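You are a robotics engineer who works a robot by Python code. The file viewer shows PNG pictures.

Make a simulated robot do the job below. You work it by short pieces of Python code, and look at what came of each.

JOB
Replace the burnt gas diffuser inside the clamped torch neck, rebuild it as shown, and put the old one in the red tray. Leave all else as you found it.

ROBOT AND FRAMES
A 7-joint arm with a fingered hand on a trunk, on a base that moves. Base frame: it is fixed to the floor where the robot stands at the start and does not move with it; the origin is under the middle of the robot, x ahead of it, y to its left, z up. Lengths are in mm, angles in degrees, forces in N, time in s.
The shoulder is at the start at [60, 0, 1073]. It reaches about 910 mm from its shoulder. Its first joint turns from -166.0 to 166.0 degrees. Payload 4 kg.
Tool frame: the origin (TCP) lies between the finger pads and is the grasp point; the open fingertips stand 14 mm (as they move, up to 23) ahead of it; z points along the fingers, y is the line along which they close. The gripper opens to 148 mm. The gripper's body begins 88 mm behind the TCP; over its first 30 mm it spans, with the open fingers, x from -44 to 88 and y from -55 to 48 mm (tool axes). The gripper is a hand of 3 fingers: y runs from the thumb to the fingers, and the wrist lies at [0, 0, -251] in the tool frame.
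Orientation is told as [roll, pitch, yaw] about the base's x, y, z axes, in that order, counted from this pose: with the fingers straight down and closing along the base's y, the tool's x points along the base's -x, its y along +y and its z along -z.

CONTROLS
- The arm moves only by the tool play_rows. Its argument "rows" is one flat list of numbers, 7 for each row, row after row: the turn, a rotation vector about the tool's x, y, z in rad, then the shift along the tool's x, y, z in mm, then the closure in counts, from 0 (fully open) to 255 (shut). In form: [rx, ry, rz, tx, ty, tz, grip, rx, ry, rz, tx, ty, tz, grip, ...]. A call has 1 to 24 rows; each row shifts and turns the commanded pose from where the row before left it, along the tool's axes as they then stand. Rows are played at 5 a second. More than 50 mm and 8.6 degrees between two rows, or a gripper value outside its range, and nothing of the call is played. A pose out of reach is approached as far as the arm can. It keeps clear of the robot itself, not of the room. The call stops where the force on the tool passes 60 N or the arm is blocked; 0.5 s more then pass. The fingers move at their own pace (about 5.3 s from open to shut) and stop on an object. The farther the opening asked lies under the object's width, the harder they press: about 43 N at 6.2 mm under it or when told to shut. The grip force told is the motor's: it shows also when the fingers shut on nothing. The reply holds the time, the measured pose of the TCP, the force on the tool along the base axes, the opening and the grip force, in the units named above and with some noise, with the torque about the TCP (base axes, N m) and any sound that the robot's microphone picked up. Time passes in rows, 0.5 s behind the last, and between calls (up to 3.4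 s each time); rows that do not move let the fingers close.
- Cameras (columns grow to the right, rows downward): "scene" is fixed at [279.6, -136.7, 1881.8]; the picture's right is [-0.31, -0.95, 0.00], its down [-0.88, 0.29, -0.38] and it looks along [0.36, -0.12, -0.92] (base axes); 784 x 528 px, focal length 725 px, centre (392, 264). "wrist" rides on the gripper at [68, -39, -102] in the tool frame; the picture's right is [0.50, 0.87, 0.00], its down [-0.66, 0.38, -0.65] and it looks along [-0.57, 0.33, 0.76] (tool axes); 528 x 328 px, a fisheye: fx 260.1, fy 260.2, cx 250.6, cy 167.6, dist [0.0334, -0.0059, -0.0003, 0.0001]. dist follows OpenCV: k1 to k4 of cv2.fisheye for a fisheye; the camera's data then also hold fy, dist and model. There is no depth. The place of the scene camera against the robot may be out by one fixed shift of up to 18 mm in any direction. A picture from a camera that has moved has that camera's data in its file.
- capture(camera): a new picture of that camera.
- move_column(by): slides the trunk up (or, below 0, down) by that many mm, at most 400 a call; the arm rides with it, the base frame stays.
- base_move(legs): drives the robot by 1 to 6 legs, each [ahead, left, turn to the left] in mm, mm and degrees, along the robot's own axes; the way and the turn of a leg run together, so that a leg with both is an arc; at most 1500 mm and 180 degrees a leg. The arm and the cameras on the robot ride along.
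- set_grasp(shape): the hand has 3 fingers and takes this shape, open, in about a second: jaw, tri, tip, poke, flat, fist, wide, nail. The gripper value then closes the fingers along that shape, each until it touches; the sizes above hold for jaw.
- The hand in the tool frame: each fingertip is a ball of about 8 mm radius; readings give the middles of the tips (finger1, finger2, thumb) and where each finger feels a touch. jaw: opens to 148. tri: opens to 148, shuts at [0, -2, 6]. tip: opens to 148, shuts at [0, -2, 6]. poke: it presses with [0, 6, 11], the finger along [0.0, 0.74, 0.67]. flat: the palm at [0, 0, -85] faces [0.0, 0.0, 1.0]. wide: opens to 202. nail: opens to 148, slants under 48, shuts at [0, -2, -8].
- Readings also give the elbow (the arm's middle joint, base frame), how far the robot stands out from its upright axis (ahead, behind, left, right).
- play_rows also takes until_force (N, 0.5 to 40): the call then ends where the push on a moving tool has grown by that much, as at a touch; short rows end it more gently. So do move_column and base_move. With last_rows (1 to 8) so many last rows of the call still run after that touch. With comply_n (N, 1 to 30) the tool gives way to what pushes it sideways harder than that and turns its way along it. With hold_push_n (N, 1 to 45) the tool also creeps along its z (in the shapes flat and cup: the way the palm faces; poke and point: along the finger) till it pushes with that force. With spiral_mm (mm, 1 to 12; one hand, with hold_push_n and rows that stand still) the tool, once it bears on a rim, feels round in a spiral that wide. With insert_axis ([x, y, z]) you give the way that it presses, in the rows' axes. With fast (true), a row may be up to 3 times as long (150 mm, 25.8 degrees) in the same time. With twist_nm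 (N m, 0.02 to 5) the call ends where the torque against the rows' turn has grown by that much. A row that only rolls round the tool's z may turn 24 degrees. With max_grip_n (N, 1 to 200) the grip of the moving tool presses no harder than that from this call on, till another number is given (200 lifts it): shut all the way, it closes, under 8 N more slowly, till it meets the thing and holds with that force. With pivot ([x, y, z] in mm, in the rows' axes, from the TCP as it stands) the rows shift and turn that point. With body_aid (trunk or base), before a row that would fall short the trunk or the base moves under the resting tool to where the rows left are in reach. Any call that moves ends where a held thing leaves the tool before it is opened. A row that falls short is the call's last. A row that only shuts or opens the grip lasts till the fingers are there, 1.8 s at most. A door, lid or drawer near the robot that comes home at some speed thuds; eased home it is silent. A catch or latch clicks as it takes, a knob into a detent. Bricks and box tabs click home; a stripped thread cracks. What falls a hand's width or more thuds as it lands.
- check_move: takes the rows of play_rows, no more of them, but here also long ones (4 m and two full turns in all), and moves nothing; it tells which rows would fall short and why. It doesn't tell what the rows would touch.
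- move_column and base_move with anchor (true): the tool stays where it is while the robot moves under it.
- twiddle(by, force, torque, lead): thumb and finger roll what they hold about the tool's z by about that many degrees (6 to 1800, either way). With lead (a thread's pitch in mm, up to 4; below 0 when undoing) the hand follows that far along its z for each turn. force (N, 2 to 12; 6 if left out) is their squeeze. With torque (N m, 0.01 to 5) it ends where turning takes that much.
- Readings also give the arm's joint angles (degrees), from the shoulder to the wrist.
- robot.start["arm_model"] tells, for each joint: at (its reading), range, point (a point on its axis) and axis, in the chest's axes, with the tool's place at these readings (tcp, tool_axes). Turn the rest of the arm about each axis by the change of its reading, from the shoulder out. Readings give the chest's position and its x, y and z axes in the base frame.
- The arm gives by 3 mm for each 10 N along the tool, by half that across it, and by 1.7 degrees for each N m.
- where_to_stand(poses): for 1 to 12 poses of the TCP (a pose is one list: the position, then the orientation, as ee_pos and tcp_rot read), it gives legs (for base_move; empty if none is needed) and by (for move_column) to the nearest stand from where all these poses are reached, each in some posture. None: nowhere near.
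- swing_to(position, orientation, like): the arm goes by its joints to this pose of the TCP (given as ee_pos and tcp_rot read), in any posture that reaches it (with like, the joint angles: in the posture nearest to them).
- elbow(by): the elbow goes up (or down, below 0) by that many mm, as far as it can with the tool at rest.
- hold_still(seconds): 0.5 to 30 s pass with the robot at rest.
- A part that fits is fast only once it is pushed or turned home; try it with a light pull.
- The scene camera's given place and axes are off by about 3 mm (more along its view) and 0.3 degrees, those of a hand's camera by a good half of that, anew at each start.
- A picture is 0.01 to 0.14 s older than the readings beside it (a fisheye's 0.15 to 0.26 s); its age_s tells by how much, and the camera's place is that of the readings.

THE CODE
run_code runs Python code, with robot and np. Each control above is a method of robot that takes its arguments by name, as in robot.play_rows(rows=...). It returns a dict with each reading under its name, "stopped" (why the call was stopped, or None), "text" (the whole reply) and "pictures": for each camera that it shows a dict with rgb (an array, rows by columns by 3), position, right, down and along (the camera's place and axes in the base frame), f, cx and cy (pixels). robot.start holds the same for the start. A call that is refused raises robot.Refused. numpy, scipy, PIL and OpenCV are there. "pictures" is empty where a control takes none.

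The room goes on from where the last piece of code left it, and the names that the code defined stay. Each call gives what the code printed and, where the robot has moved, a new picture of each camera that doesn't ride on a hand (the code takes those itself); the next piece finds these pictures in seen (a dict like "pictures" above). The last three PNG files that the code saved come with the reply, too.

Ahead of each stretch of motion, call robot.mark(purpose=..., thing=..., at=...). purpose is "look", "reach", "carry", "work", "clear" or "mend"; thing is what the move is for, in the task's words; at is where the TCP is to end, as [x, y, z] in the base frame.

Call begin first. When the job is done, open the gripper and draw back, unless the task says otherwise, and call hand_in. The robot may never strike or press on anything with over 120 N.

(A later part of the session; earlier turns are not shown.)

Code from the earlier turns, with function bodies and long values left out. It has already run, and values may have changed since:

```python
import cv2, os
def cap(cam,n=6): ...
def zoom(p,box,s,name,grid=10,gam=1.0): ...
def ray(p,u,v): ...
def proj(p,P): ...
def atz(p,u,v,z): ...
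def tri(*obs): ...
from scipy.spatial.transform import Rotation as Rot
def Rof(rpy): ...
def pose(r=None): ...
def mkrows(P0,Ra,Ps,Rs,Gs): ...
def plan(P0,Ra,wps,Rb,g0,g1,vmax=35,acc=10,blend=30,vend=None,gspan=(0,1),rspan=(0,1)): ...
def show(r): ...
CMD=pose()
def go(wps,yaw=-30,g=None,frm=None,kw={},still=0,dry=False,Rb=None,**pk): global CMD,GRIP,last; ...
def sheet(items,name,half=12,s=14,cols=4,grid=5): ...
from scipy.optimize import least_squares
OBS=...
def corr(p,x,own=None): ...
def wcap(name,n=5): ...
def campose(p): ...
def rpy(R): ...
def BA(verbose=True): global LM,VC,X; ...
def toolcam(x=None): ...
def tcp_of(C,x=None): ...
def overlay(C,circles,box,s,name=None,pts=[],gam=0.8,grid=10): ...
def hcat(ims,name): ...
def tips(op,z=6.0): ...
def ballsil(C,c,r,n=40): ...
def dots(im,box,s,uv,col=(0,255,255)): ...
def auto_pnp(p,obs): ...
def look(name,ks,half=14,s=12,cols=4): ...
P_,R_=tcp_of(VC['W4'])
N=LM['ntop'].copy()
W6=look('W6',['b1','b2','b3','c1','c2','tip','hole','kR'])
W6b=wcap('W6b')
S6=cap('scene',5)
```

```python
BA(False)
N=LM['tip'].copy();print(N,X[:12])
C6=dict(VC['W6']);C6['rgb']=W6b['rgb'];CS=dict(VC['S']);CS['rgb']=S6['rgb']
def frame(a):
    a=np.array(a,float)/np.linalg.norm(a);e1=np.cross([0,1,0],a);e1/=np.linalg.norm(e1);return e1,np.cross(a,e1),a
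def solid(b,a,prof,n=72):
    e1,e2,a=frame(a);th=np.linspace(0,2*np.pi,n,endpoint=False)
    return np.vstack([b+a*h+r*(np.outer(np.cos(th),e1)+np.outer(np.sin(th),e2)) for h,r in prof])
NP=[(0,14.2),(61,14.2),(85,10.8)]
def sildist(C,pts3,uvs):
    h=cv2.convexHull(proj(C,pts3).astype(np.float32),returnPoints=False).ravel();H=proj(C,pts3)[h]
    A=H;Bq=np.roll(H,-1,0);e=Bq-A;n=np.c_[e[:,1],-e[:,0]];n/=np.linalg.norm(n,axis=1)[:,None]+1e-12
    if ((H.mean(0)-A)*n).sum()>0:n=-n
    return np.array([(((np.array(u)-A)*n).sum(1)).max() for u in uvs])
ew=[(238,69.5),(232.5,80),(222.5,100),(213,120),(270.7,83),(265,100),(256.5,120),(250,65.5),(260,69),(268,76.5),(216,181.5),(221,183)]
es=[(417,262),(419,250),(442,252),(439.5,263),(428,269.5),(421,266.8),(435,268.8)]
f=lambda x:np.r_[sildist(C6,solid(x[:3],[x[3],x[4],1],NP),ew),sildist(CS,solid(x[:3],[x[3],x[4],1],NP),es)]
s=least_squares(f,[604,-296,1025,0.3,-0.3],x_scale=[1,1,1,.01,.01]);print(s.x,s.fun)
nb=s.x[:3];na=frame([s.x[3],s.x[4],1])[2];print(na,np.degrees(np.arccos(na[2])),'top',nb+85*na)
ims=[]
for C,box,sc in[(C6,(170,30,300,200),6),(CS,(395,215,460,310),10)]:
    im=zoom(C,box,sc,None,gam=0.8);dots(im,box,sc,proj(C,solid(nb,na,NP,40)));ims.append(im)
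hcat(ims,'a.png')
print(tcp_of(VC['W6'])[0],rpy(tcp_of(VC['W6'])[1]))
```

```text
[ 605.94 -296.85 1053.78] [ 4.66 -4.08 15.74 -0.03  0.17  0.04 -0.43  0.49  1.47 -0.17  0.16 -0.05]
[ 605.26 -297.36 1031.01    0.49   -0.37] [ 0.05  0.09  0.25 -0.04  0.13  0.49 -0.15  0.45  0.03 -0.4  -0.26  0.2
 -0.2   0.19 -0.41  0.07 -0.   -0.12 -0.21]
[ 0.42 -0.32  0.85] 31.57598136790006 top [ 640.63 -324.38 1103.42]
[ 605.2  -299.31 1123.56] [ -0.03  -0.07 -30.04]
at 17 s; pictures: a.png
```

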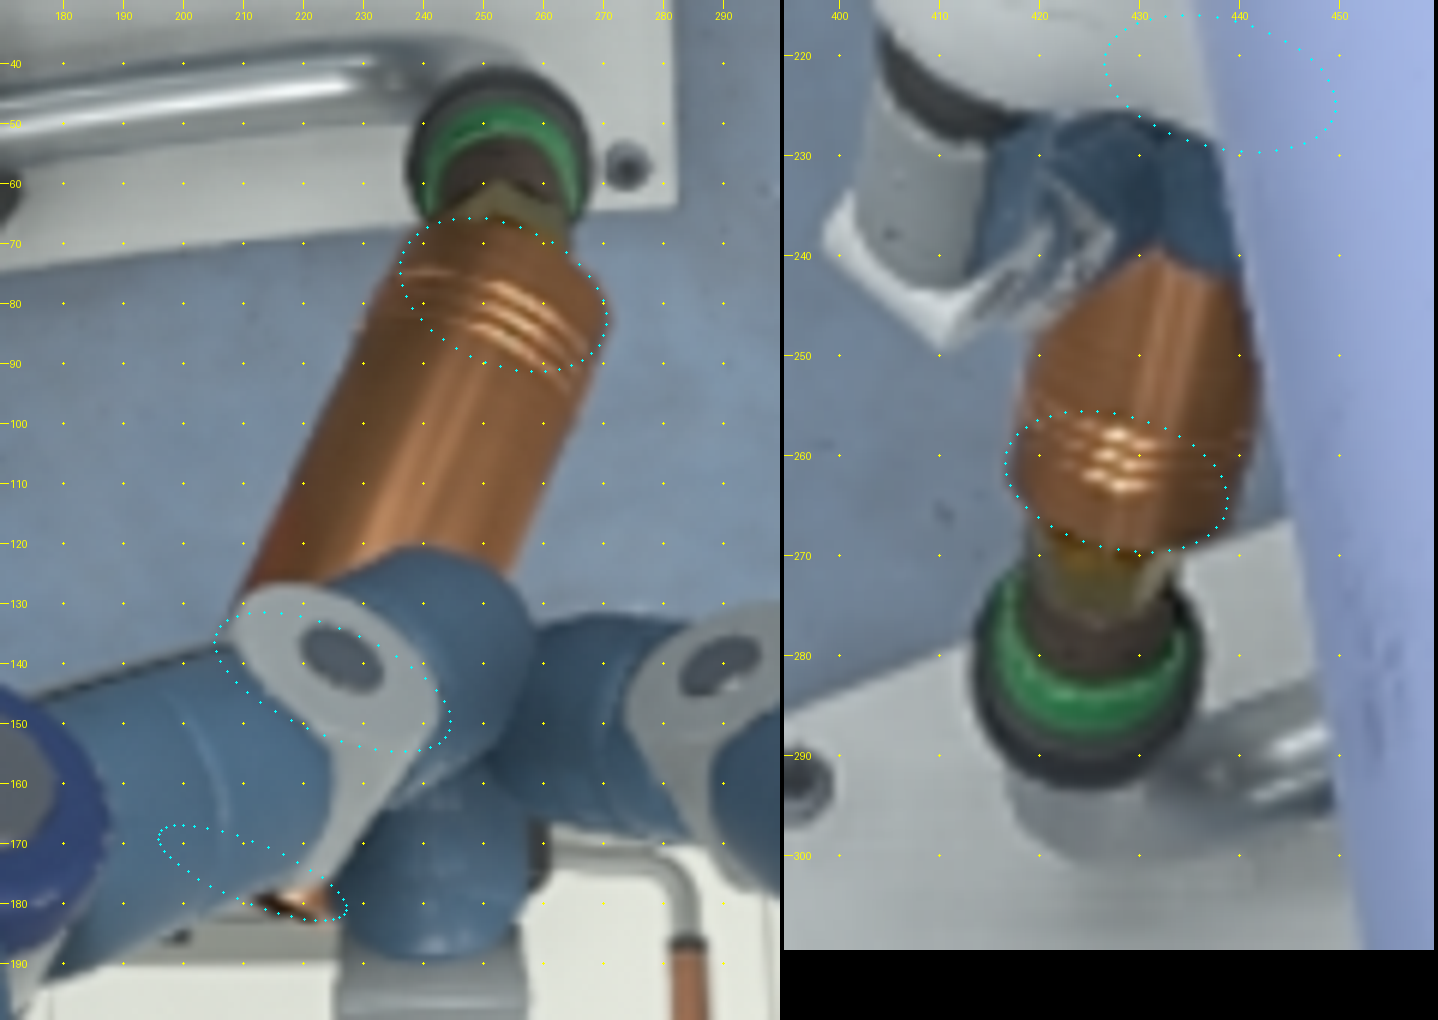

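```python
def tiltR(a,frac,yaw=-30):
    ax=np.cross([0,0,1],a);ang=np.arcsin(np.linalg.norm(ax));ax/=np.linalg.norm(ax)
    return Rot.from_rotvec(ax*ang*frac).as_matrix()@Rof([0,0,yaw])
P_,R_=tcp_of(VC['W6'])
for fr in(0.5,0.7,0.85,1.0):
    Rb=tiltR(na,fr);z=Rb[:,2];G=nb+na*46-6*z
    rows=mkrows(P_,R_,[G-z*55,G],[Rb,Rb],[150,150])
    print(fr,rpy(Rb),G,robot.check_move(rows=rows)['text'])
```

```text
0.5 [  2.08  15.65 -29.71] [ 625.7  -312.97 1075.97] every row is in reach
fingertips at the last pose, as now bent (base frame): [[627.0, -304.0, 1070.0], [634.0, -316.0, 1064.0], [622.0, -316.0, 1068.0]]
0.7 [  2.99  21.91 -29.42] [ 626.19 -313.35 1075.75] every row is in reach
fingertips at the last pose, as now bent (base frame): [[627.0, -304.0, 1071.0], [633.0, -315.0, 1063.0], [622.0, -316.0, 1068.0]]
0.85 [  3.72  26.6  -29.12] [ 626.55 -313.63 1075.55] would fall short: row 1 (row 1: joint 6 at its end (1 is at the shoulder); short by 10.0 mm and 5.0 degrees; another posture of the arm reaches the last pose; with body_aid the robot looks for a place from which the rows are in reach)
fingertips at the last pose, as now bent (base frame): [[627.0, -304.0, 1071.0], [633.0, -315.0, 1062.0], [622.0, -316.0, 1068.0]]
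1.0 [  4.51  31.28 -28.74] [ 626.9  -313.89 1075.31] would fall short: row 1, 2 (row 1: joint 6 at its end (1 is at the shoulder); short by 16.0 mm and 9.0 degrees; another posture of the arm reaches the last pose; with body_aid the robot looks for a place from which the rows are in reach)
fingertips at the last pose, as now bent (base frame): [[627.0, -304.0, 1071.0], [632.0, -314.0, 1061.0], [622.0, -316.0, 1068.0]]
at 17 s; pictures: scene
```

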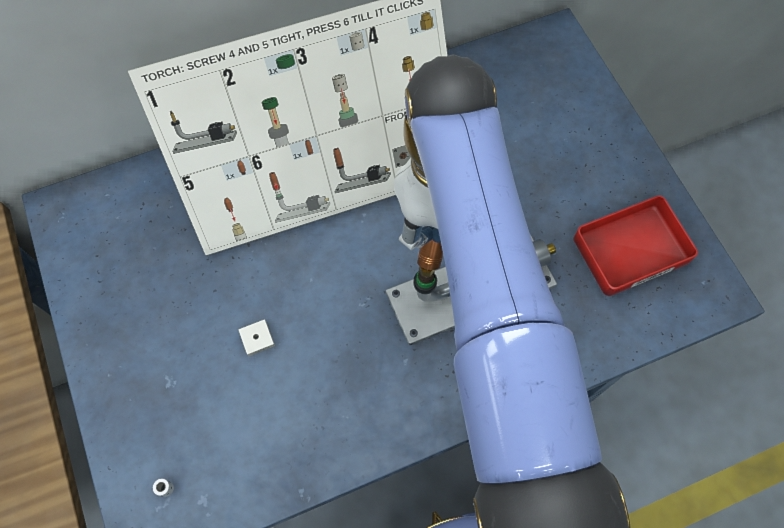

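```python
G=nb+na*52
robot.mark(purpose='mend',thing='nozzle that slipped and hangs on the tip',at=[float(x) for x in G])
last=robot.move_column(by=78,anchor=True);show(last)
W7=wcap('W7');Pc,Rc=campose(W7);P_=(Pc+pose()[0])/2;R_=Rot.from_matrix([Rc,pose()[1]]).mean().as_matrix();CMD=(P_,R_)
for fr in(0.85,0.92,1.0):
    Rb=tiltR(na,fr);z=Rb[:,2];G=nb+na*46-6*z
    rows=mkrows(P_,R_,[G-z*55,G-z*25,G],[Rb]*3,[150]*3)
    print(fr,rpy(Rb),G,robot.check_move(rows=rows)['text'])
def nozdist(c):
    h=(c-nb)@na;r=np.linalg.norm(c-nb-h*na);hh=np.linspace(0,85,86);rr=np.interp(hh,[0,61,85],[14.2,14.2,10.8])
    return np.hypot(h-hh,np.maximum(r-rr,0)).min()
Ps,Rs,Gs=plan(P_,R_,[[612,-304,1140],[645,-328,1136],nb+na*107],tiltR(na,0.85),255,135,vmax=5,acc=2)
op=0
for p,R,g in zip(Ps,Rs,Gs):
    op=min(op+5,70);print(p,op,[round(nozdist(p+R@t)-8,1) for t in tips(op)])
zoom(W7,(0,0,528,328),3,'a.png',grid=20)
```

```text
{'stopped': None, 't': 19.0, 'ee_pos': [605.2, -297.7, 1122.5], 'tcp_rot': [-0.2, -0.1, -30.1], 'force': [-0.4, 0.2, 0.4], 'wrist_torque': [-0.02, 0.0, 0.01], 'opening': 0.0, 'grasp_force': 2.7, 'fingertips': [[2.7, 8.4, 4.3], [-10.2, 0.9, 7.0], [0.4, -5.0, 4.8]], 'joint angles': [-11.4, 20.4, -20.1, 91.3, 7.2, 69.6, -70.3], 'chest position': [85.1, -261.8, 1148.0]}
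0.85 [  3.72  26.6  -29.12] [ 626.55 -313.63 1075.55] every row is in reach
fingertips at the last pose, as now bent (base frame): [[628.0, -305.0, 1072.0], [632.0, -315.0, 1064.0], [622.0, -317.0, 1070.0]]
0.92 [  4.08  28.79 -28.95] [ 626.71 -313.75 1075.44] every row is in reach
fingertips at the last pose, as now bent (base frame): [[628.0, -305.0, 1072.0], [632.0, -315.0, 1063.0], [622.0, -317.0, 1070.0]]
1.0 [  4.51  31.28 -28.74] [ 626.9  -313.89 1075.31] every row is in reach
fingertips at the last pose, as now bent (base frame): [[628.0, -305.0, 1072.0], [632.0, -315.0, 1063.0], [622.0, -317.0, 1070.0]]
[ 605.88 -299.21 1124.71] 5 [np.float64(31.8), np.float64(18.0), np.float64(24.6)]
[ 607.24 -300.28 1128.12] 10 [np.float64(34.8), np.float64(17.5), np.float64(26.0)]
[ 609.05 -301.69 1132.41] 15 [np.float64(38.1), np.float64(17.2), np.float64(27.6)]
[ 611.88 -303.82 1135.66] 20 [np.float64(39.8), np.float64(16.2), np.float64(27.9)]
[ 615.51 -306.51 1137.42] 25 [np.float64(40.0), np.float64(14.9), np.float64(26.9)]
[ 619.38 -309.35 1138.19] 30 [np.float64(39.4), np.float64(14.2), np.float64(25.9)]
[ 623.31 -312.22 1138.37] 35 [np.float64(38.5), np.float64(14.5), np.float64(25.1)]
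[ 627.24 -315.08 1138.12] 40 [np.float64(37.4), np.float64(15.6), np.float64(24.8)]
[ 631.16 -317.93 1137.63] 45 [np.float64(36.4), np.float64(17.3), np.float64(24.9)]
[ 635.05 -320.76 1136.87] 50 [np.float64(35.4), np.float64(19.3), np.float64(25.6)]
[ 638.89 -323.55 1135.8 ] 55 [np.float64(34.4), np.float64(21.7), np.float64(26.7)]
[ 642.6  -326.24 1134.17] 60 [np.float64(33.4), np.float64(24.5), np.float64(28.0)]
[ 645.92 -328.64 1131.57] 65 [np.float64(32.0), np.float64(27.3), np.float64(29.2)]
[ 647.95 -330.08 1127.45] 70 [np.float64(30.4), np.float64(29.2), np.float64(29.7)]
[ 649.17 -330.94 1123.94] 70 [np.float64(27.5), np.float64(29.3), np.float64(28.7)]
[ 649.78 -331.37 1122.16] 70 [np.float64(26.1), np.float64(29.6), np.float64(28.2)]
at 19 s; pictures: scene, a.png
```

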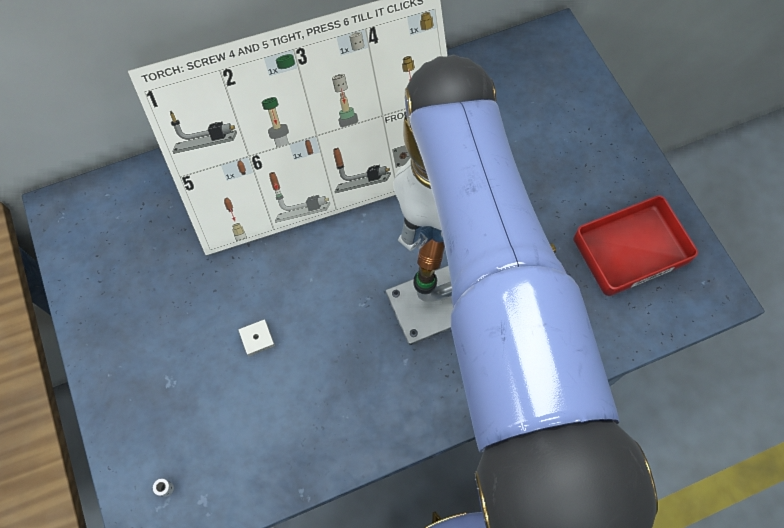

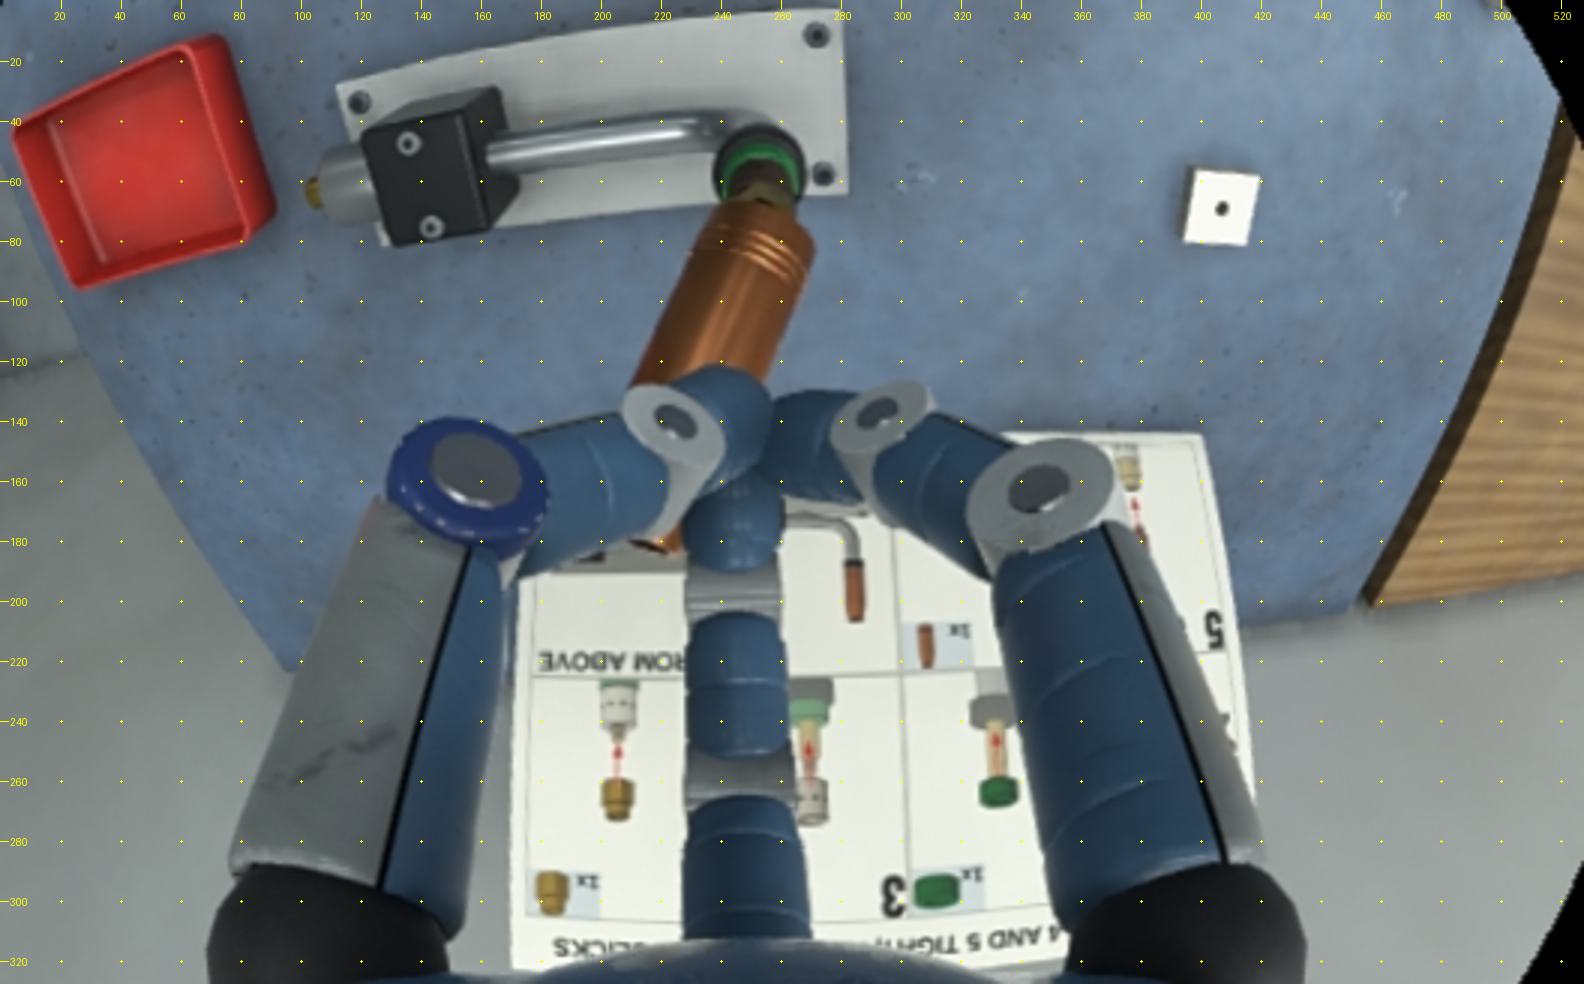

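```python
go([[614,-305,1135],[644,-327,1133],nb+na*105],Rb=tiltR(na,0.95),g=160,gspan=(0,0.5),vmax=5,acc=2)
W8=look('W8',['b1','b2','b3','c1','c2','hole','kR','kL'])
```

```text
rows 15 {'stopped': None, 't': 22.7, 'ee_pos': [649.4, -332.8, 1120.0], 'tcp_rot': [4.3, 29.4, -29.0], 'force': [-0.3, 0.2, 0.2], 'wrist_torque': [-0.01, -0.01, 0.0], 'opening': 54.1, 'grasp_force': 0.1, 'fingertips': [[30.2, 17.6, 6.1], [-30.1, 16.2, 6.0], [0.3, -35.1, 6.0]], 'joint angles': [11.2, 54.6, -6.3, 38.2, 16.9, 114.8, -73.0], "joints allow a turn about the tool's z of": [240.0, -110.0], 'chest position': [83.8, -261.8, 1151.4]}
{'b1': array([233.39,  57.32]), 'b2': array([239.79, 101.7 ]), 'b3': array([83.76, 86.7 ]), 'c1': array([108.92,  87.29]), 'c2': array([115.35, 118.86]), 'hole': array([353.35,  95.92]), 'kR': array([145.47, 218.36]), 'kL': array([364.16, 170.84])}
at 23 s; pictures: scene, a.png, b.png
```

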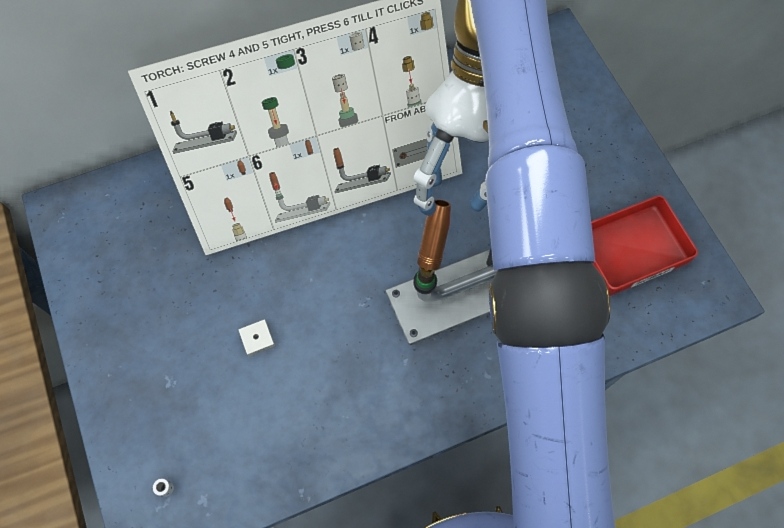

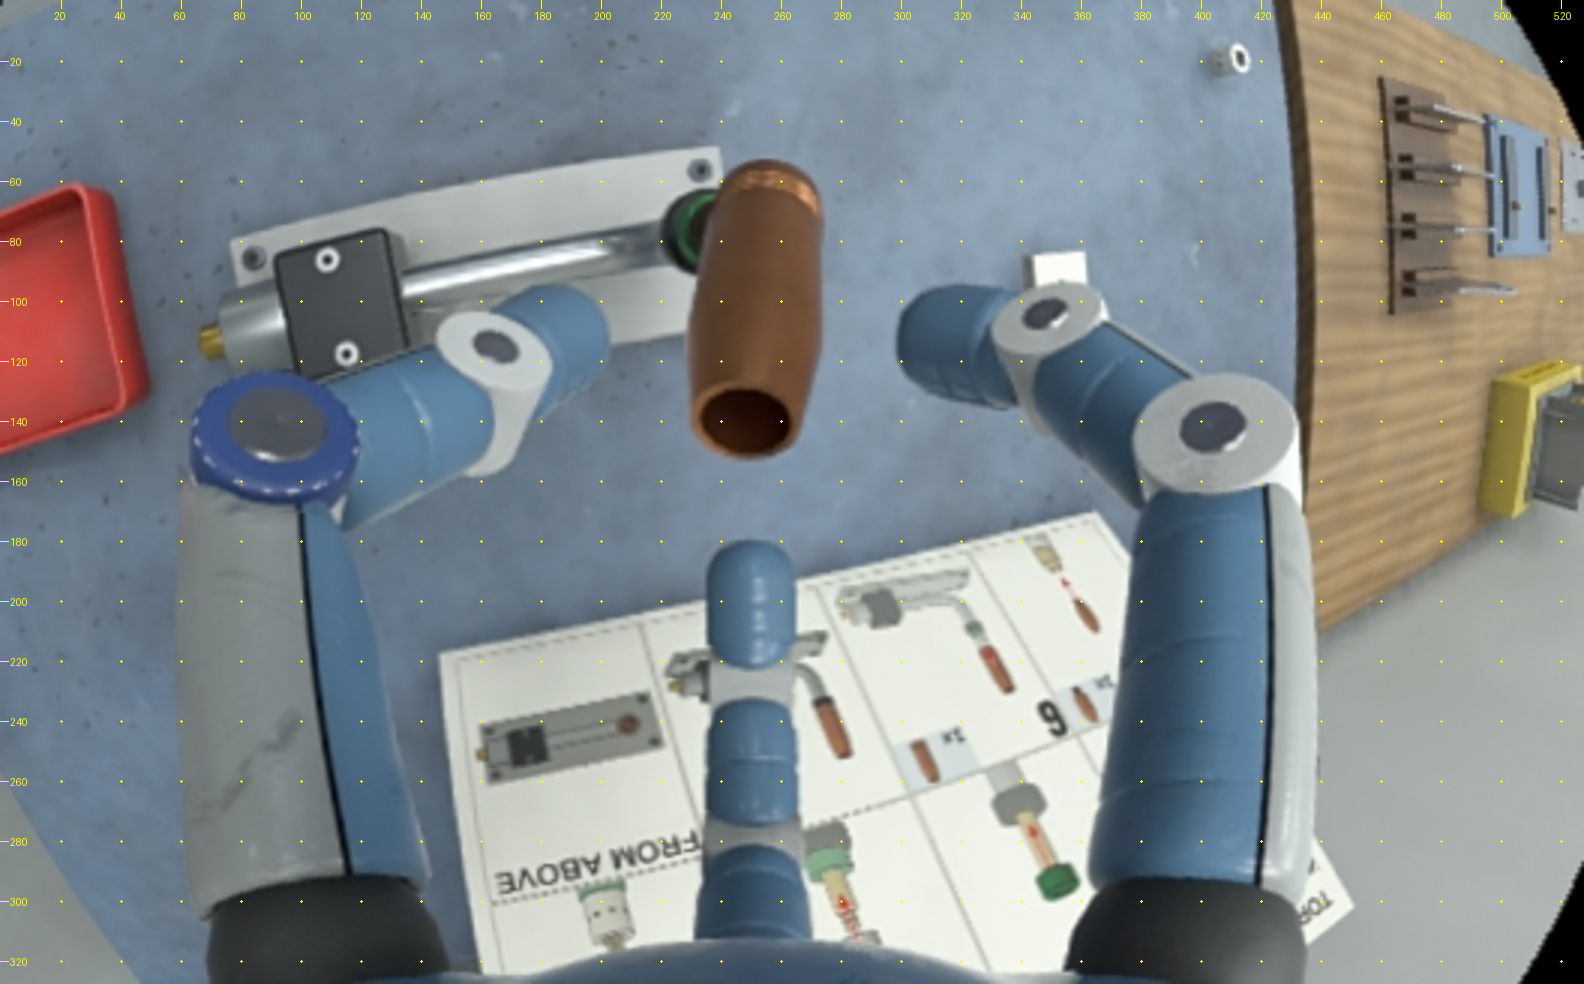

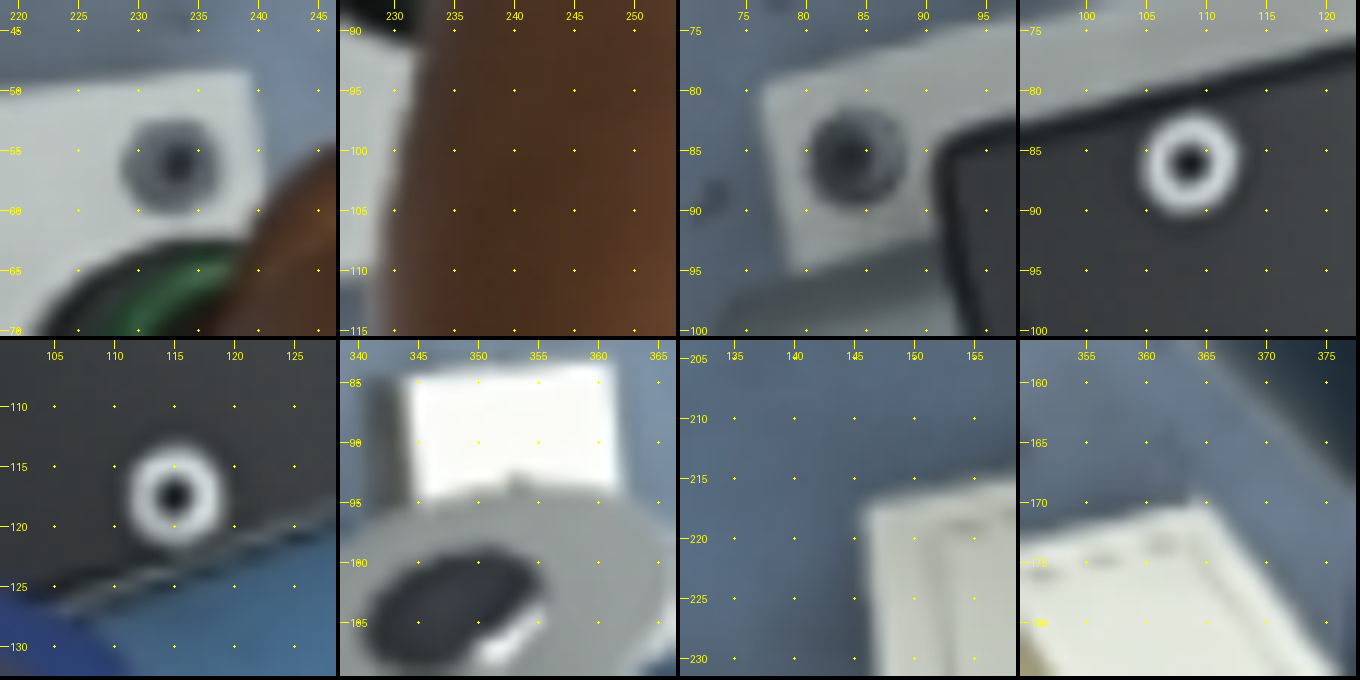

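```python
from scipy.ndimage import map_coordinates
OBS['W8']={'b1':(233.3,56.2),'b3':(83.5,85.5),'c1':(108.6,86.0),'c2':(115.0,117.5),'kR':(145.6,217.3),'kL':(365.1,170.0)}
BA(False);print(LM['tip'],X[:12])
S8=cap('scene',5);CS=dict(VC['S']);CS['rgb']=S8['rgb'];C8=VC['W8']
def samp(img,uv): return np.stack([map_coordinates(img[...,c],[uv[...,1],uv[...,0]],order=3,mode='nearest') for c in range(3)],-1)
def hullpts(C,pts3,step=2.0):
    uv=proj(C,pts3);H=uv[cv2.convexHull(uv.astype(np.float32),returnPoints=False).ravel()];H=np.vstack([H,H[:1]])
    s=np.r_[0,np.cumsum(np.linalg.norm(np.diff(H,axis=0),axis=1))];t=np.arange(0,s[-1],step)
    g=lambda t:np.c_[np.interp(t%s[-1],s,H[:,0]),np.interp(t%s[-1],s,H[:,1])]
    P=g(t);e=g(t+1)-g(t-1);n=np.c_[e[:,1],-e[:,0]];n/=np.linalg.norm(n,axis=1)[:,None]
    if ((P.mean(0)-P)*n).sum()>0:n=-n
    return P,n
def snap(img,P,n,w=3,thr=6):
    t=np.arange(-w,w+.01,0.2);Q=P[:,None]+t[None,:,None]*n[:,None]
    g=np.linalg.norm(samp(img,Q+0.7*n[:,None])-samp(img,Q-0.7*n[:,None]),axis=-1)
    i=g.argmax(1);ok=(g.max(1)>thr)&(i>0)&(i<len(t)-1)
    return Q[np.arange(len(P)),i][ok]
def fitsolid(Cs,b,a,prof,ws=(4,2.5,1.5),masks=None,free=None):
    x=np.r_[b,a[0]/a[2],a[1]/a[2]];sg=np.sign(a[2])
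    if free: x=np.r_[x,np.zeros(free[1])]
    mk=lambda x:solid(x[:3],sg*np.array([x[3],x[4],1]),free[0](x[5:]) if free else prof)
    for w in ws:
        E=[]
        for j,C in enumerate(Cs):
            e=snap(C['rgb'],*hullpts(C,mk(x)),w=w)
            if masks and masks[j]: e=e[masks[j](e)]
            E.append(e)
        s=least_squares(lambda x:np.concatenate([sildist(C,mk(x),e) for C,e in zip(Cs,E)]),x,x_scale=[1,1,1,.01,.01]+[1]*(len(x)-5),loss='cauchy',f_scale=0.4);x=s.x
    return x[:3],frame(sg*np.array([x[3],x[4],1]))[2],x[5:],E,np.median(np.abs(s.fun))
pf=lambda d:[(0,14.2+d[0]),(61+d[1],14.2+d[0]),(85+d[2],10.8+d[3])]
b_,a_,d_,E,m=fitsolid([C8,CS],nb,na,NP,ws=(5,4,2.5,1.5),free=(pf,4));print(b_,a_,d_,m,np.degrees(np.arccos(a_[2])))
ims=[]
for C,box,sc,e in[(C8,(210,40,290,165),8,E[0]),(CS,(400,190,465,300),9,E[1])]:
    im=zoom(C,box,sc,None,gam=0.8);dots(im,box,sc,proj(C,solid(b_,a_,pf(d_),40)));dots(im,box,sc,e,(255,0,255));ims.append(im)
hcat(ims,'a.png')
P_,R_=tcp_of(C8);print(P_,rpy(R_),R_[:,2])
```

```text
[ 605.72 -296.95 1054.01] [ 4.9  -4.24 16.22 -0.04  0.17  0.07 -0.38  0.44  1.44 -0.2   0.13 -0.04]
[ 602.8  -297.18 1033.15] [ 0.54 -0.34  0.77] [ 0.35 -2.59 -1.39 -0.03] 0.20089617936739168 39.529386487810356
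[ 648.17 -331.75 1120.46] [  4.22  29.44 -28.84] [-0.39  0.3  -0.87]
at 23 s; pictures: a.png
```

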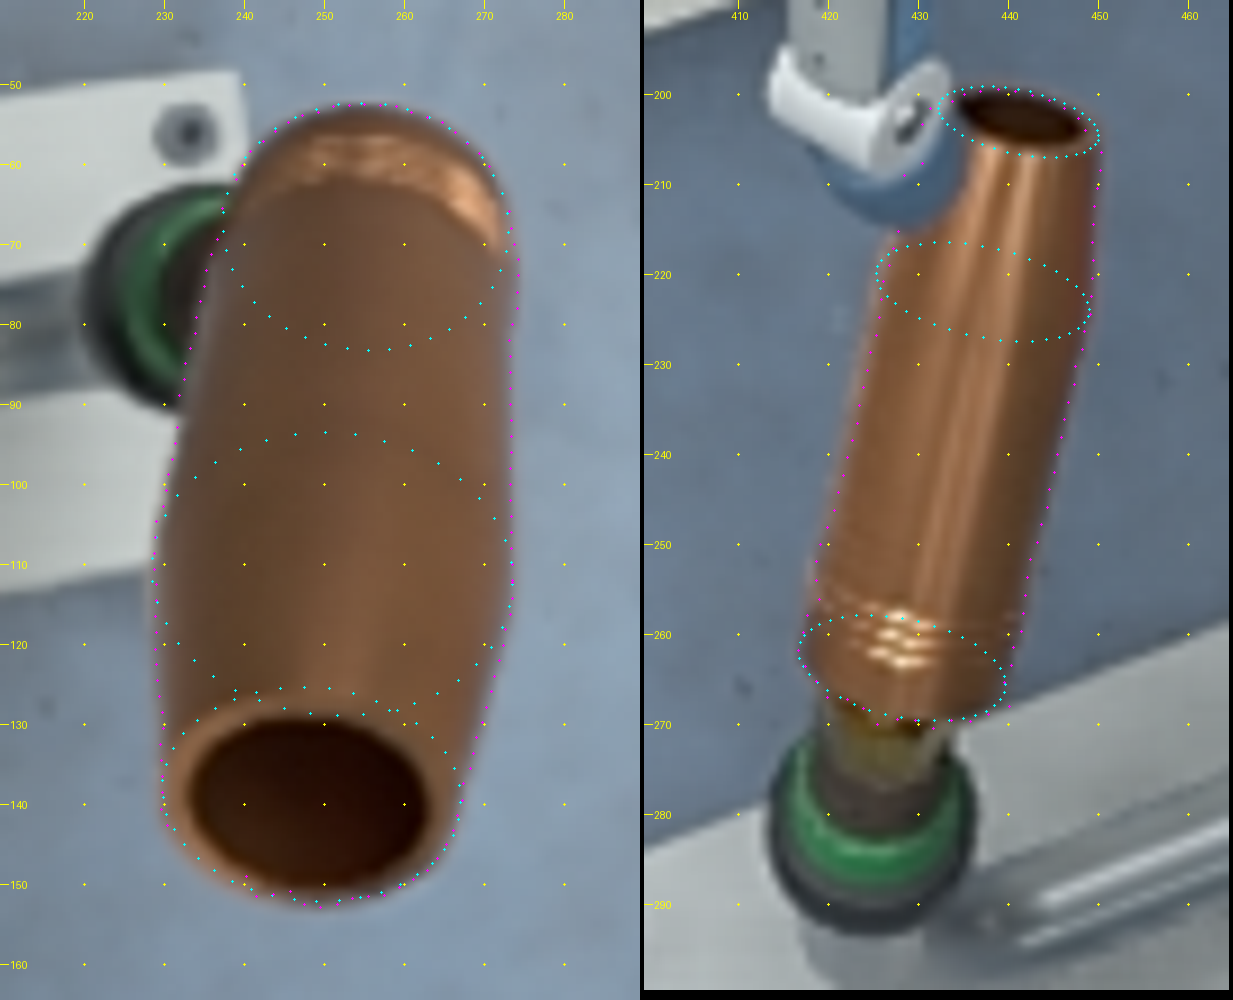

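```python
nb,na=b_,a_;NP=pf(d_)
G=nb+na*46
for fr in(0.88,0.85,0.82,0.79):
    Rb=tiltR(na,fr);z=Rb[:,2]
    Ps,Rs,Gs=plan(P_,R_,[G-6*z],Rb,160,188,vmax=9,acc=3)
    tx=robot.check_move(rows=mkrows(P_,R_,Ps,Rs,Gs))['text'];print(fr,tx[:120])
    if tx.startswith('every'):break
print([round(min(nozdist(p+R@t)-8 for t in tips(148*(1-g/255))),1) for p,R,g in zip(Ps,Rs,Gs)])
robot.mark(purpose='mend',thing='nozzle that slipped and hangs on the tip',at=[float(x) for x in G-6*z])
go(G-6*z,Rb=Rb,frm=(P_,R_),g=188,vmax=9,acc=3)
W9=look('W9',['b1','b2','b3','c1','c2','hole','kR','kL'])
```

```text
0.88 every row is in reach
fingertips at the last pose, as now bent (base frame): [[616.0, -284.0, 1085.0], [659.0, -309.0, 1
[np.float64(12.5), np.float64(8.9), np.float64(5.9), np.float64(5.5), np.float64(5.2), np.float64(4.9), np.float64(5.5), np.float64(5.6), np.float64(5.2)]
rows 9 {'stopped': None, 't': 24.9, 'ee_pos': [631.9, -313.2, 1072.4], 'tcp_rot': [1.9, 35.1, -29.7], 'force': [0.7, -0.5, -0.1], 'wrist_torque': [-0.01, -0.01, 0.02], 'opening': 38.6, 'grasp_force': 0.1, 'fingertips': [[22.7, 12.9, 5.8], [-24.1, 14.1, 6.5], [0.1, -27.3, 5.8]], 'joint angles': [9.5, 55.3, -5.8, 47.4, 16.3, 110.7, -73.0], "joints allow a turn about the tool's z of": [250.0, -110.0], 'chest position': [84.0, -261.9, 1151.4]}
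{'b1': array([227.08,  82.52]), 'b2': array([235.65, 132.79]), 'b3': array([ 60.62, 118.17]), 'c1': array([ 83.83, 119.76]), 'c2': array([ 91.89, 156.36]), 'hole': array([360.46, 120.78]), 'kR': array([134.03, 263.94]), 'kL': array([374.17, 201.21])}
at 25 s; pictures: scene, a.png, b.png
```

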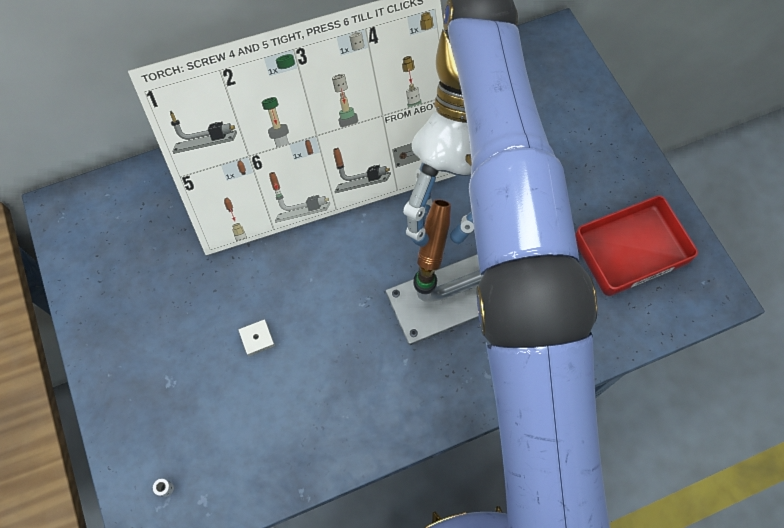

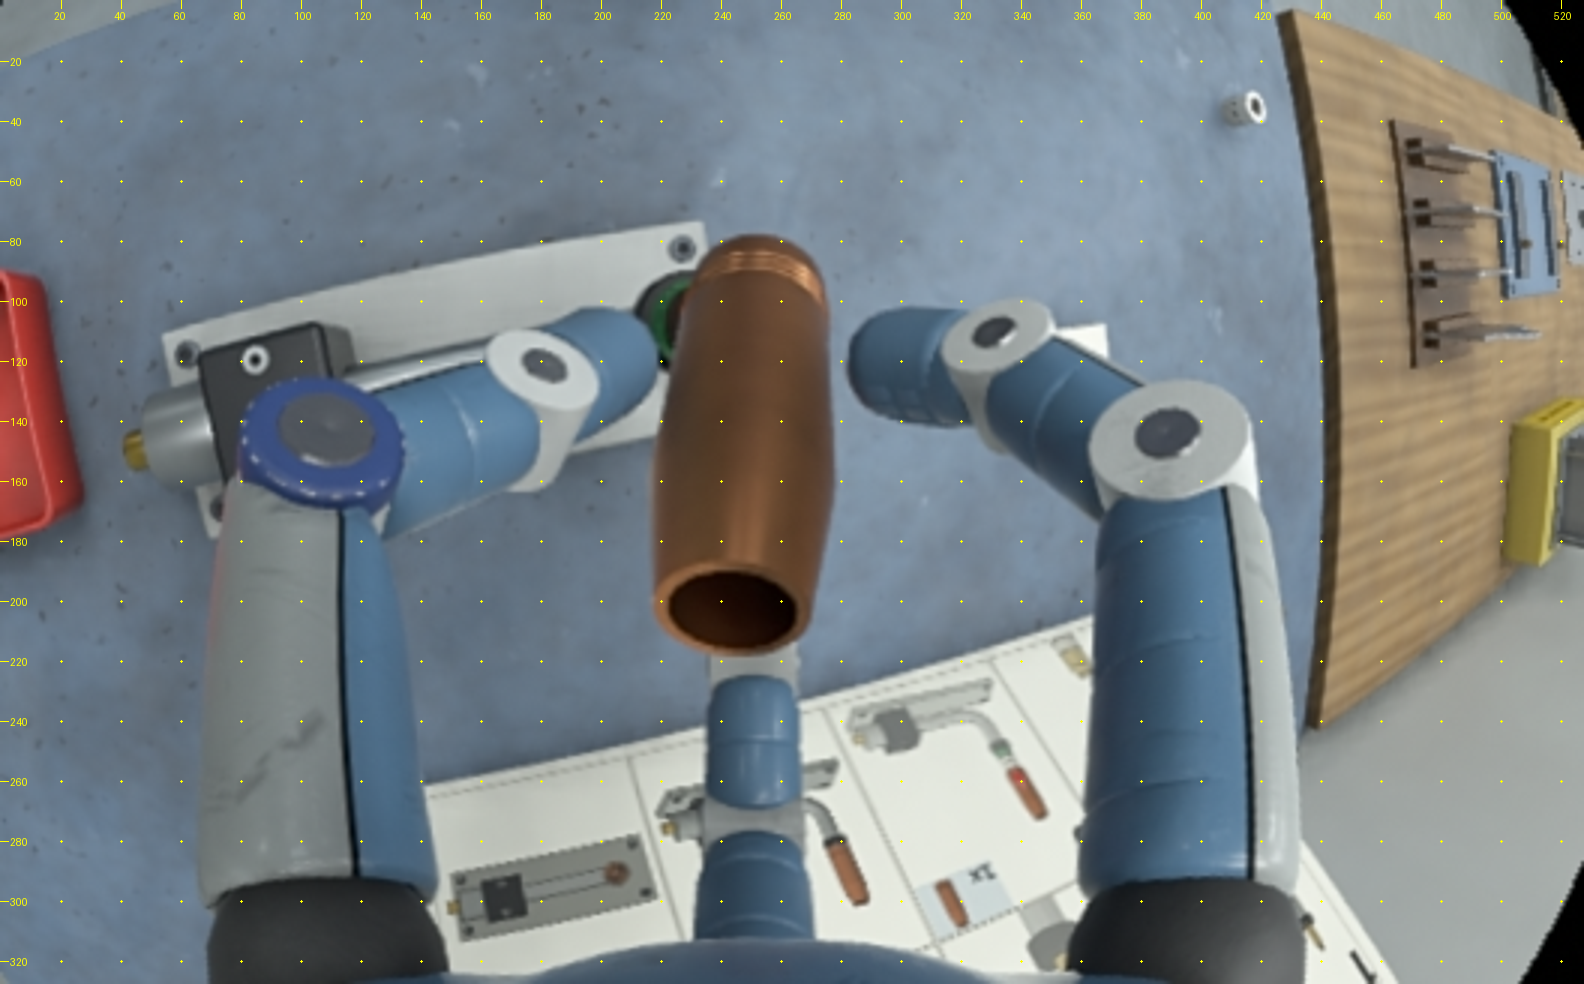

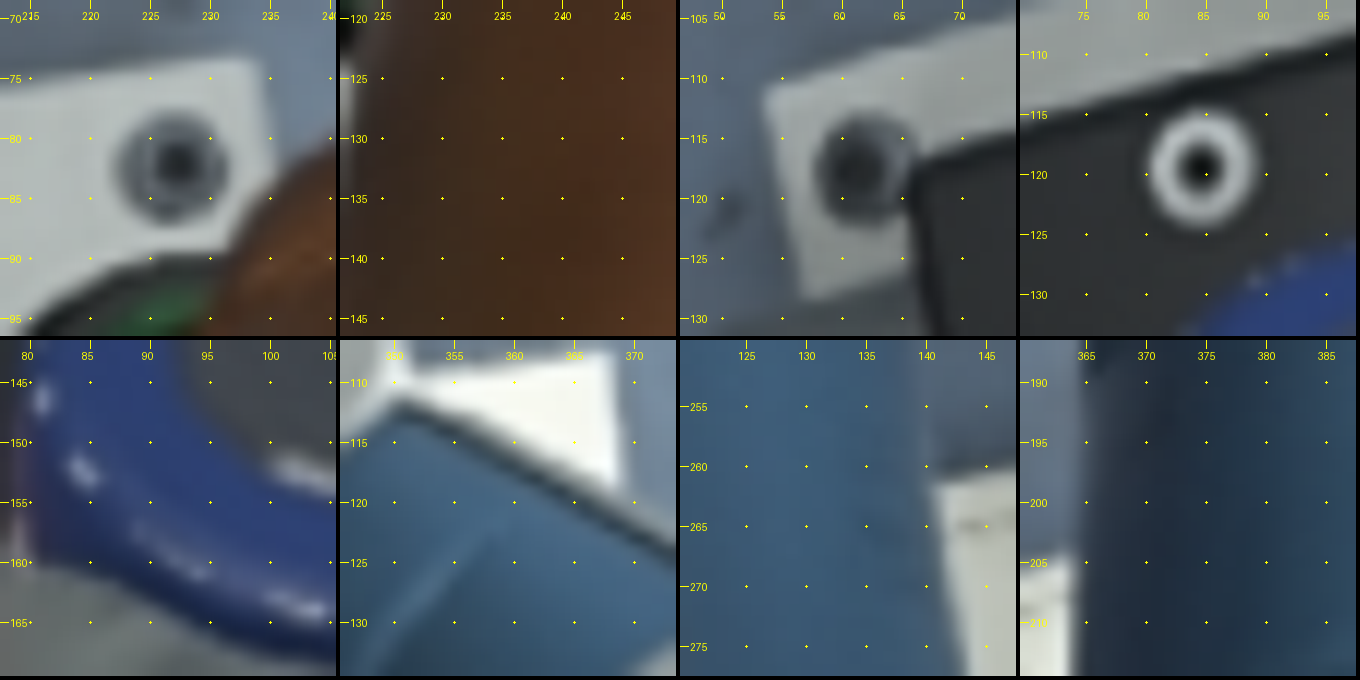

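```python
def TC(p):
    t=dict(toolcam());t['rgb']=p['rgb'];return t
def inhand(p,b,a,prof,name='b.png',box=(190,60,310,230),sc=6,ws=(6,4,2.5,1.5),mask=None):
    t=TC(p);b,a,_,E,m=fitsolid([t],b,a,prof,ws=ws,masks=[mask])
    im=zoom(t,box,sc,None,gam=0.8);dots(im,box,sc,proj(t,solid(b,a,prof,40)));dots(im,box,sc,E[0],(255,0,255));im.save(name)
    print('bottom',b,'axis',np.round(a,3).tolist(),'at z=6',b+a*(6-b[2])/a[2],'med',round(m,2));return b,a
P_,R_=campose(W9)
hb,ha=inhand(W9,R_.T@(nb-P_),R_.T@na,NP)
off=hb+ha*(6-hb[2])/ha[2];off[2]=0
assert np.linalg.norm(off)<3
go(CMD[0]+CMD[1]@off,Rb=CMD[1],g=255,gspan=(0,0.01),still=5,kw=dict(max_grip_n=8))
W10=look('W10',[])
hb,ha=inhand(W10,hb-off,ha,NP)
```

```text
bottom [ 3.3  -0.82 51.61] axis [-0.092, 0.0, -0.996] at z=6 [-0.89 -0.81  6.  ] med 0.23
rows 6 {'stopped': None, 't': 26.1, 'ee_pos': [631.0, -315.0, 1071.5], 'tcp_rot': [1.9, 35.0, -29.7], 'force': [-0.6, 0.4, 0.1], 'mean force': [-0.2, -0.24, 0.61], 'wrist_torque': [-0.02, 0.03, -0.03], 'opening': 23.8, 'grasp_force': 5.7, 'fingertips': [[17.4, 10.6, 6.3], [-17.4, 9.5, 6.4], [0.4, -19.5, 5.3]], 'touch': [[14.3, 8.2, 6.4], [-11.5, 7.7, 5.1], [-0.3, -13.1, 6.8]], 'joint angles': [9.6, 55.4, -5.8, 47.4, 16.3, 110.7, -73.1], "joints allow a turn about the tool's z of": [250.0, -110.0], 'chest position': [83.7, -261.8, 1151.4]}
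{}
bottom [ 4.2  -0.13 51.17] axis [-0.059, 0.019, -0.998] at z=6 [1.52 0.71 6.  ] med 0.28
at 26 s; pictures: scene, a.png, b.png
```

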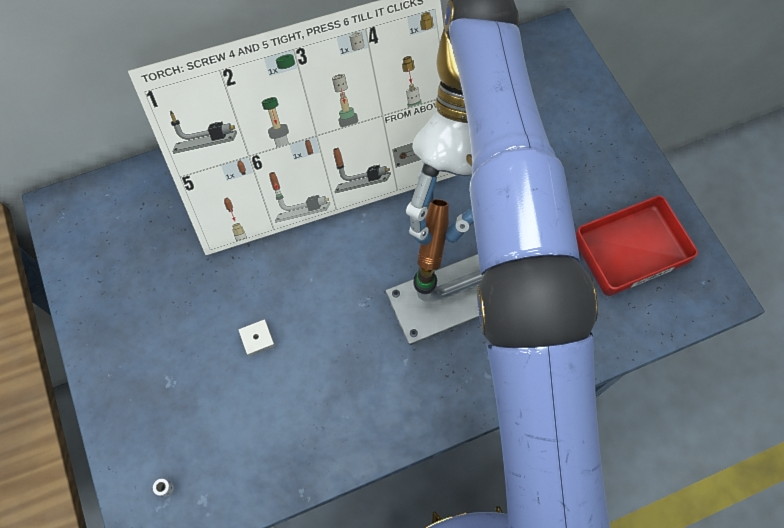

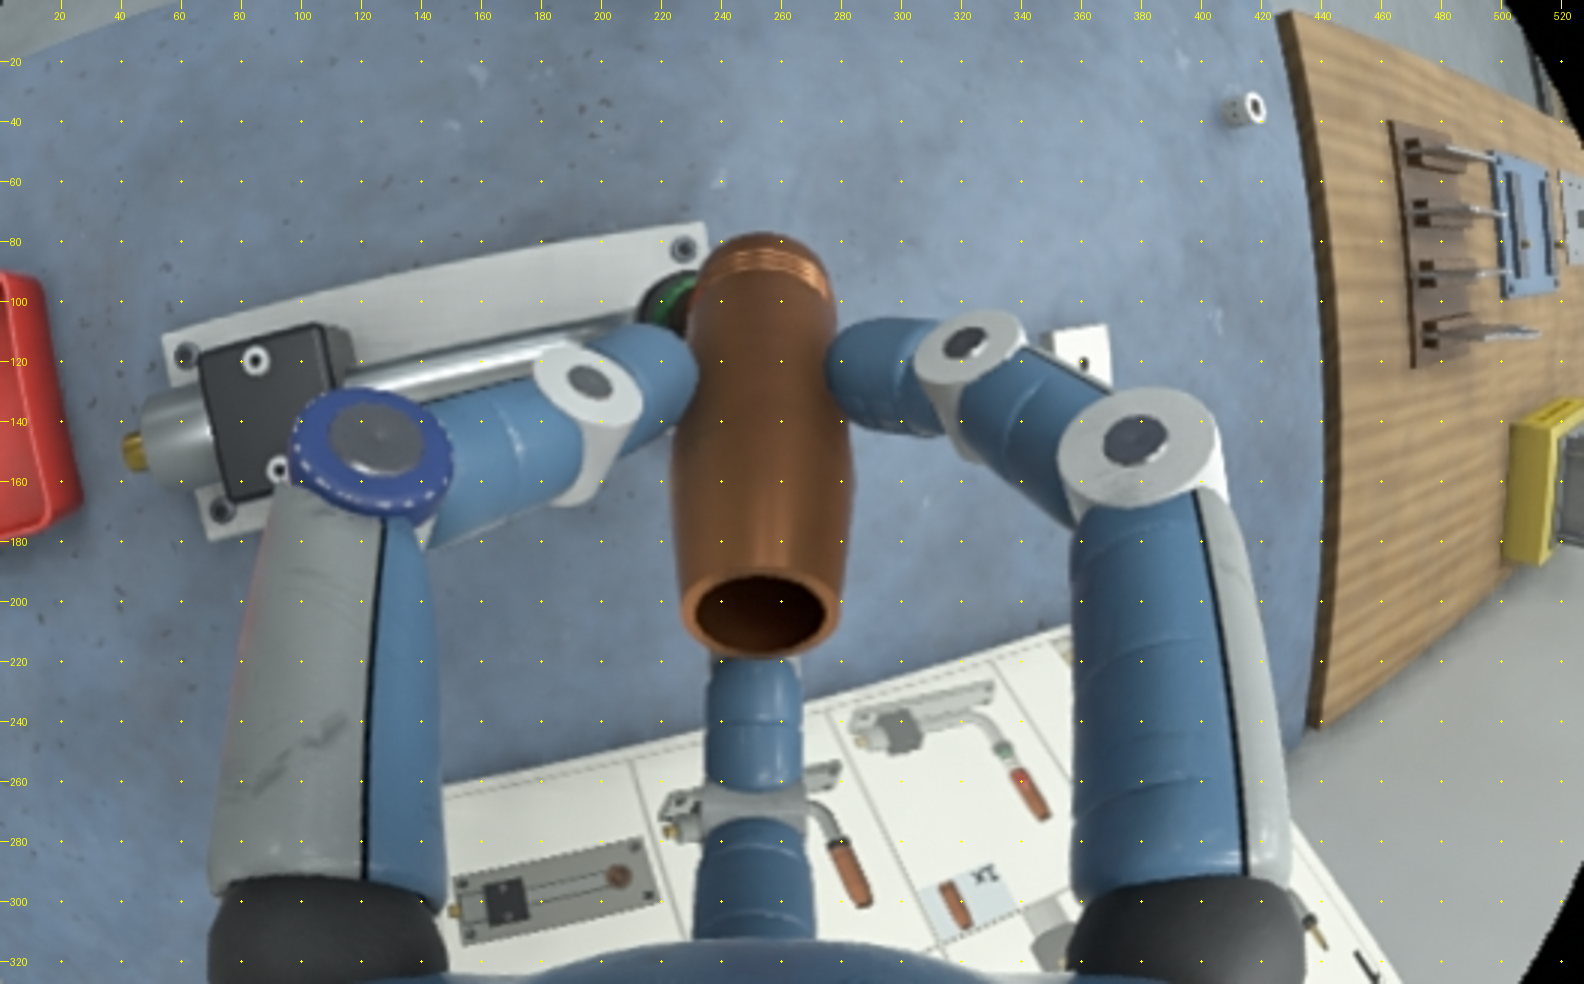

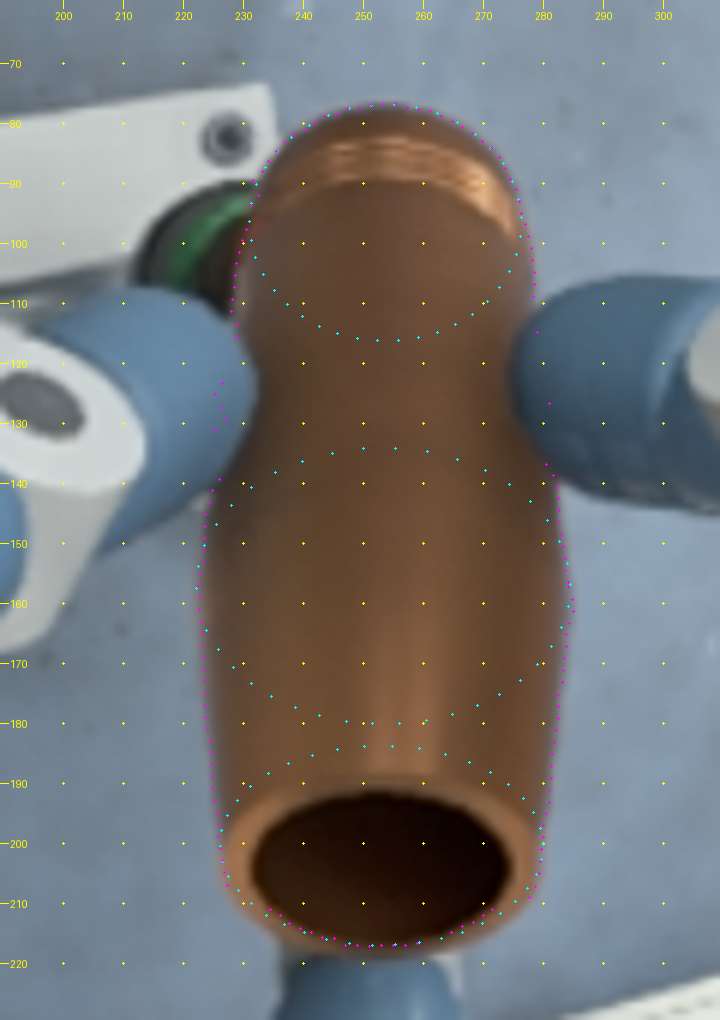

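```python
NOZ=np.array([690.,-170.])
robot.mark(purpose='carry',thing='nozzle, to stand it on the bench',at=[690,-170,905])
p0=CMD[0].copy();lean=np.r_[na[:2]/np.linalg.norm(na[:2]),0]
go(p0+[0,0,62]+lean*2,Rb=tiltR(na,0.45),vmax=9,acc=3)
ft=np.array(last['fingertips']);print(ft.mean(0))
if not last['stopped'] and np.linalg.norm(ft.mean(0)[:2])<2.5 and last['opening']>20:
    go([[670,-215,1125],[690,-170,1020],[690,-170,922]],vmax=26,acc=5,blend=50,rspan=(0,0.6))
W11=look('W11',[])
hb,ha=inhand(W11,hb,ha,NP)
```

```text
rows 10 {'stopped': None, 't': 28.5, 'ee_pos': [633.2, -314.6, 1133.9], 'tcp_rot': [0.8, 17.8, -29.7], 'force': [0.1, -0.4, -1.5], 'wrist_torque': [-0.05, -0.02, 0.01], 'opening': 24.3, 'grasp_force': 7.9, 'fingertips': [[17.4, 10.6, 6.3], [-17.4, 9.7, 4.3], [0.4, -19.5, 5.3]], 'touch': [[14.5, 6.9, 5.7], [-12.2, 7.7, 4.8], [-0.1, -12.9, 5.8]], 'joint angles': [5.2, 38.3, -7.9, 61.9, 11.1, 96.9, -72.8], "joints allow a turn about the tool's z of": [270.0, -110.0], 'chest position': [83.6, -261.7, 1151.4]}
[0.13 0.27 5.3 ]
rows 17 {'stopped': None, 't': 32.2, 'ee_pos': [689.6, -168.1, 919.9], 'tcp_rot': [0.0, 0.2, -30.0], 'force': [0.2, 0.2, -1.2], 'wrist_torque': [0.0, 0.0, -0.03], 'opening': 24.3, 'grasp_force': 8.2, 'fingertips': [[17.4, 10.6, 6.3], [-17.4, 9.7, 4.3], [0.4, -19.5, 5.3]], 'touch': [[14.1, 7.4, 6.6], [-12.6, 7.9, 4.5], [-0.2, -13.0, 6.3]], 'joint angles': [-14.5, 49.1, -7.4, 79.6, 7.2, 51.9, -55.1], "joints allow a turn about the tool's z of": [260.0, -150.0], 'chest position': [83.9, -261.8, 1151.1]}
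{}
bottom [ 2.54  0.13 51.47] axis [-0.039, 0.02, -0.999] at z=6 [0.75 1.02 6.  ] med 0.19
at 32 s; pictures: scene, a.png, b.png
```

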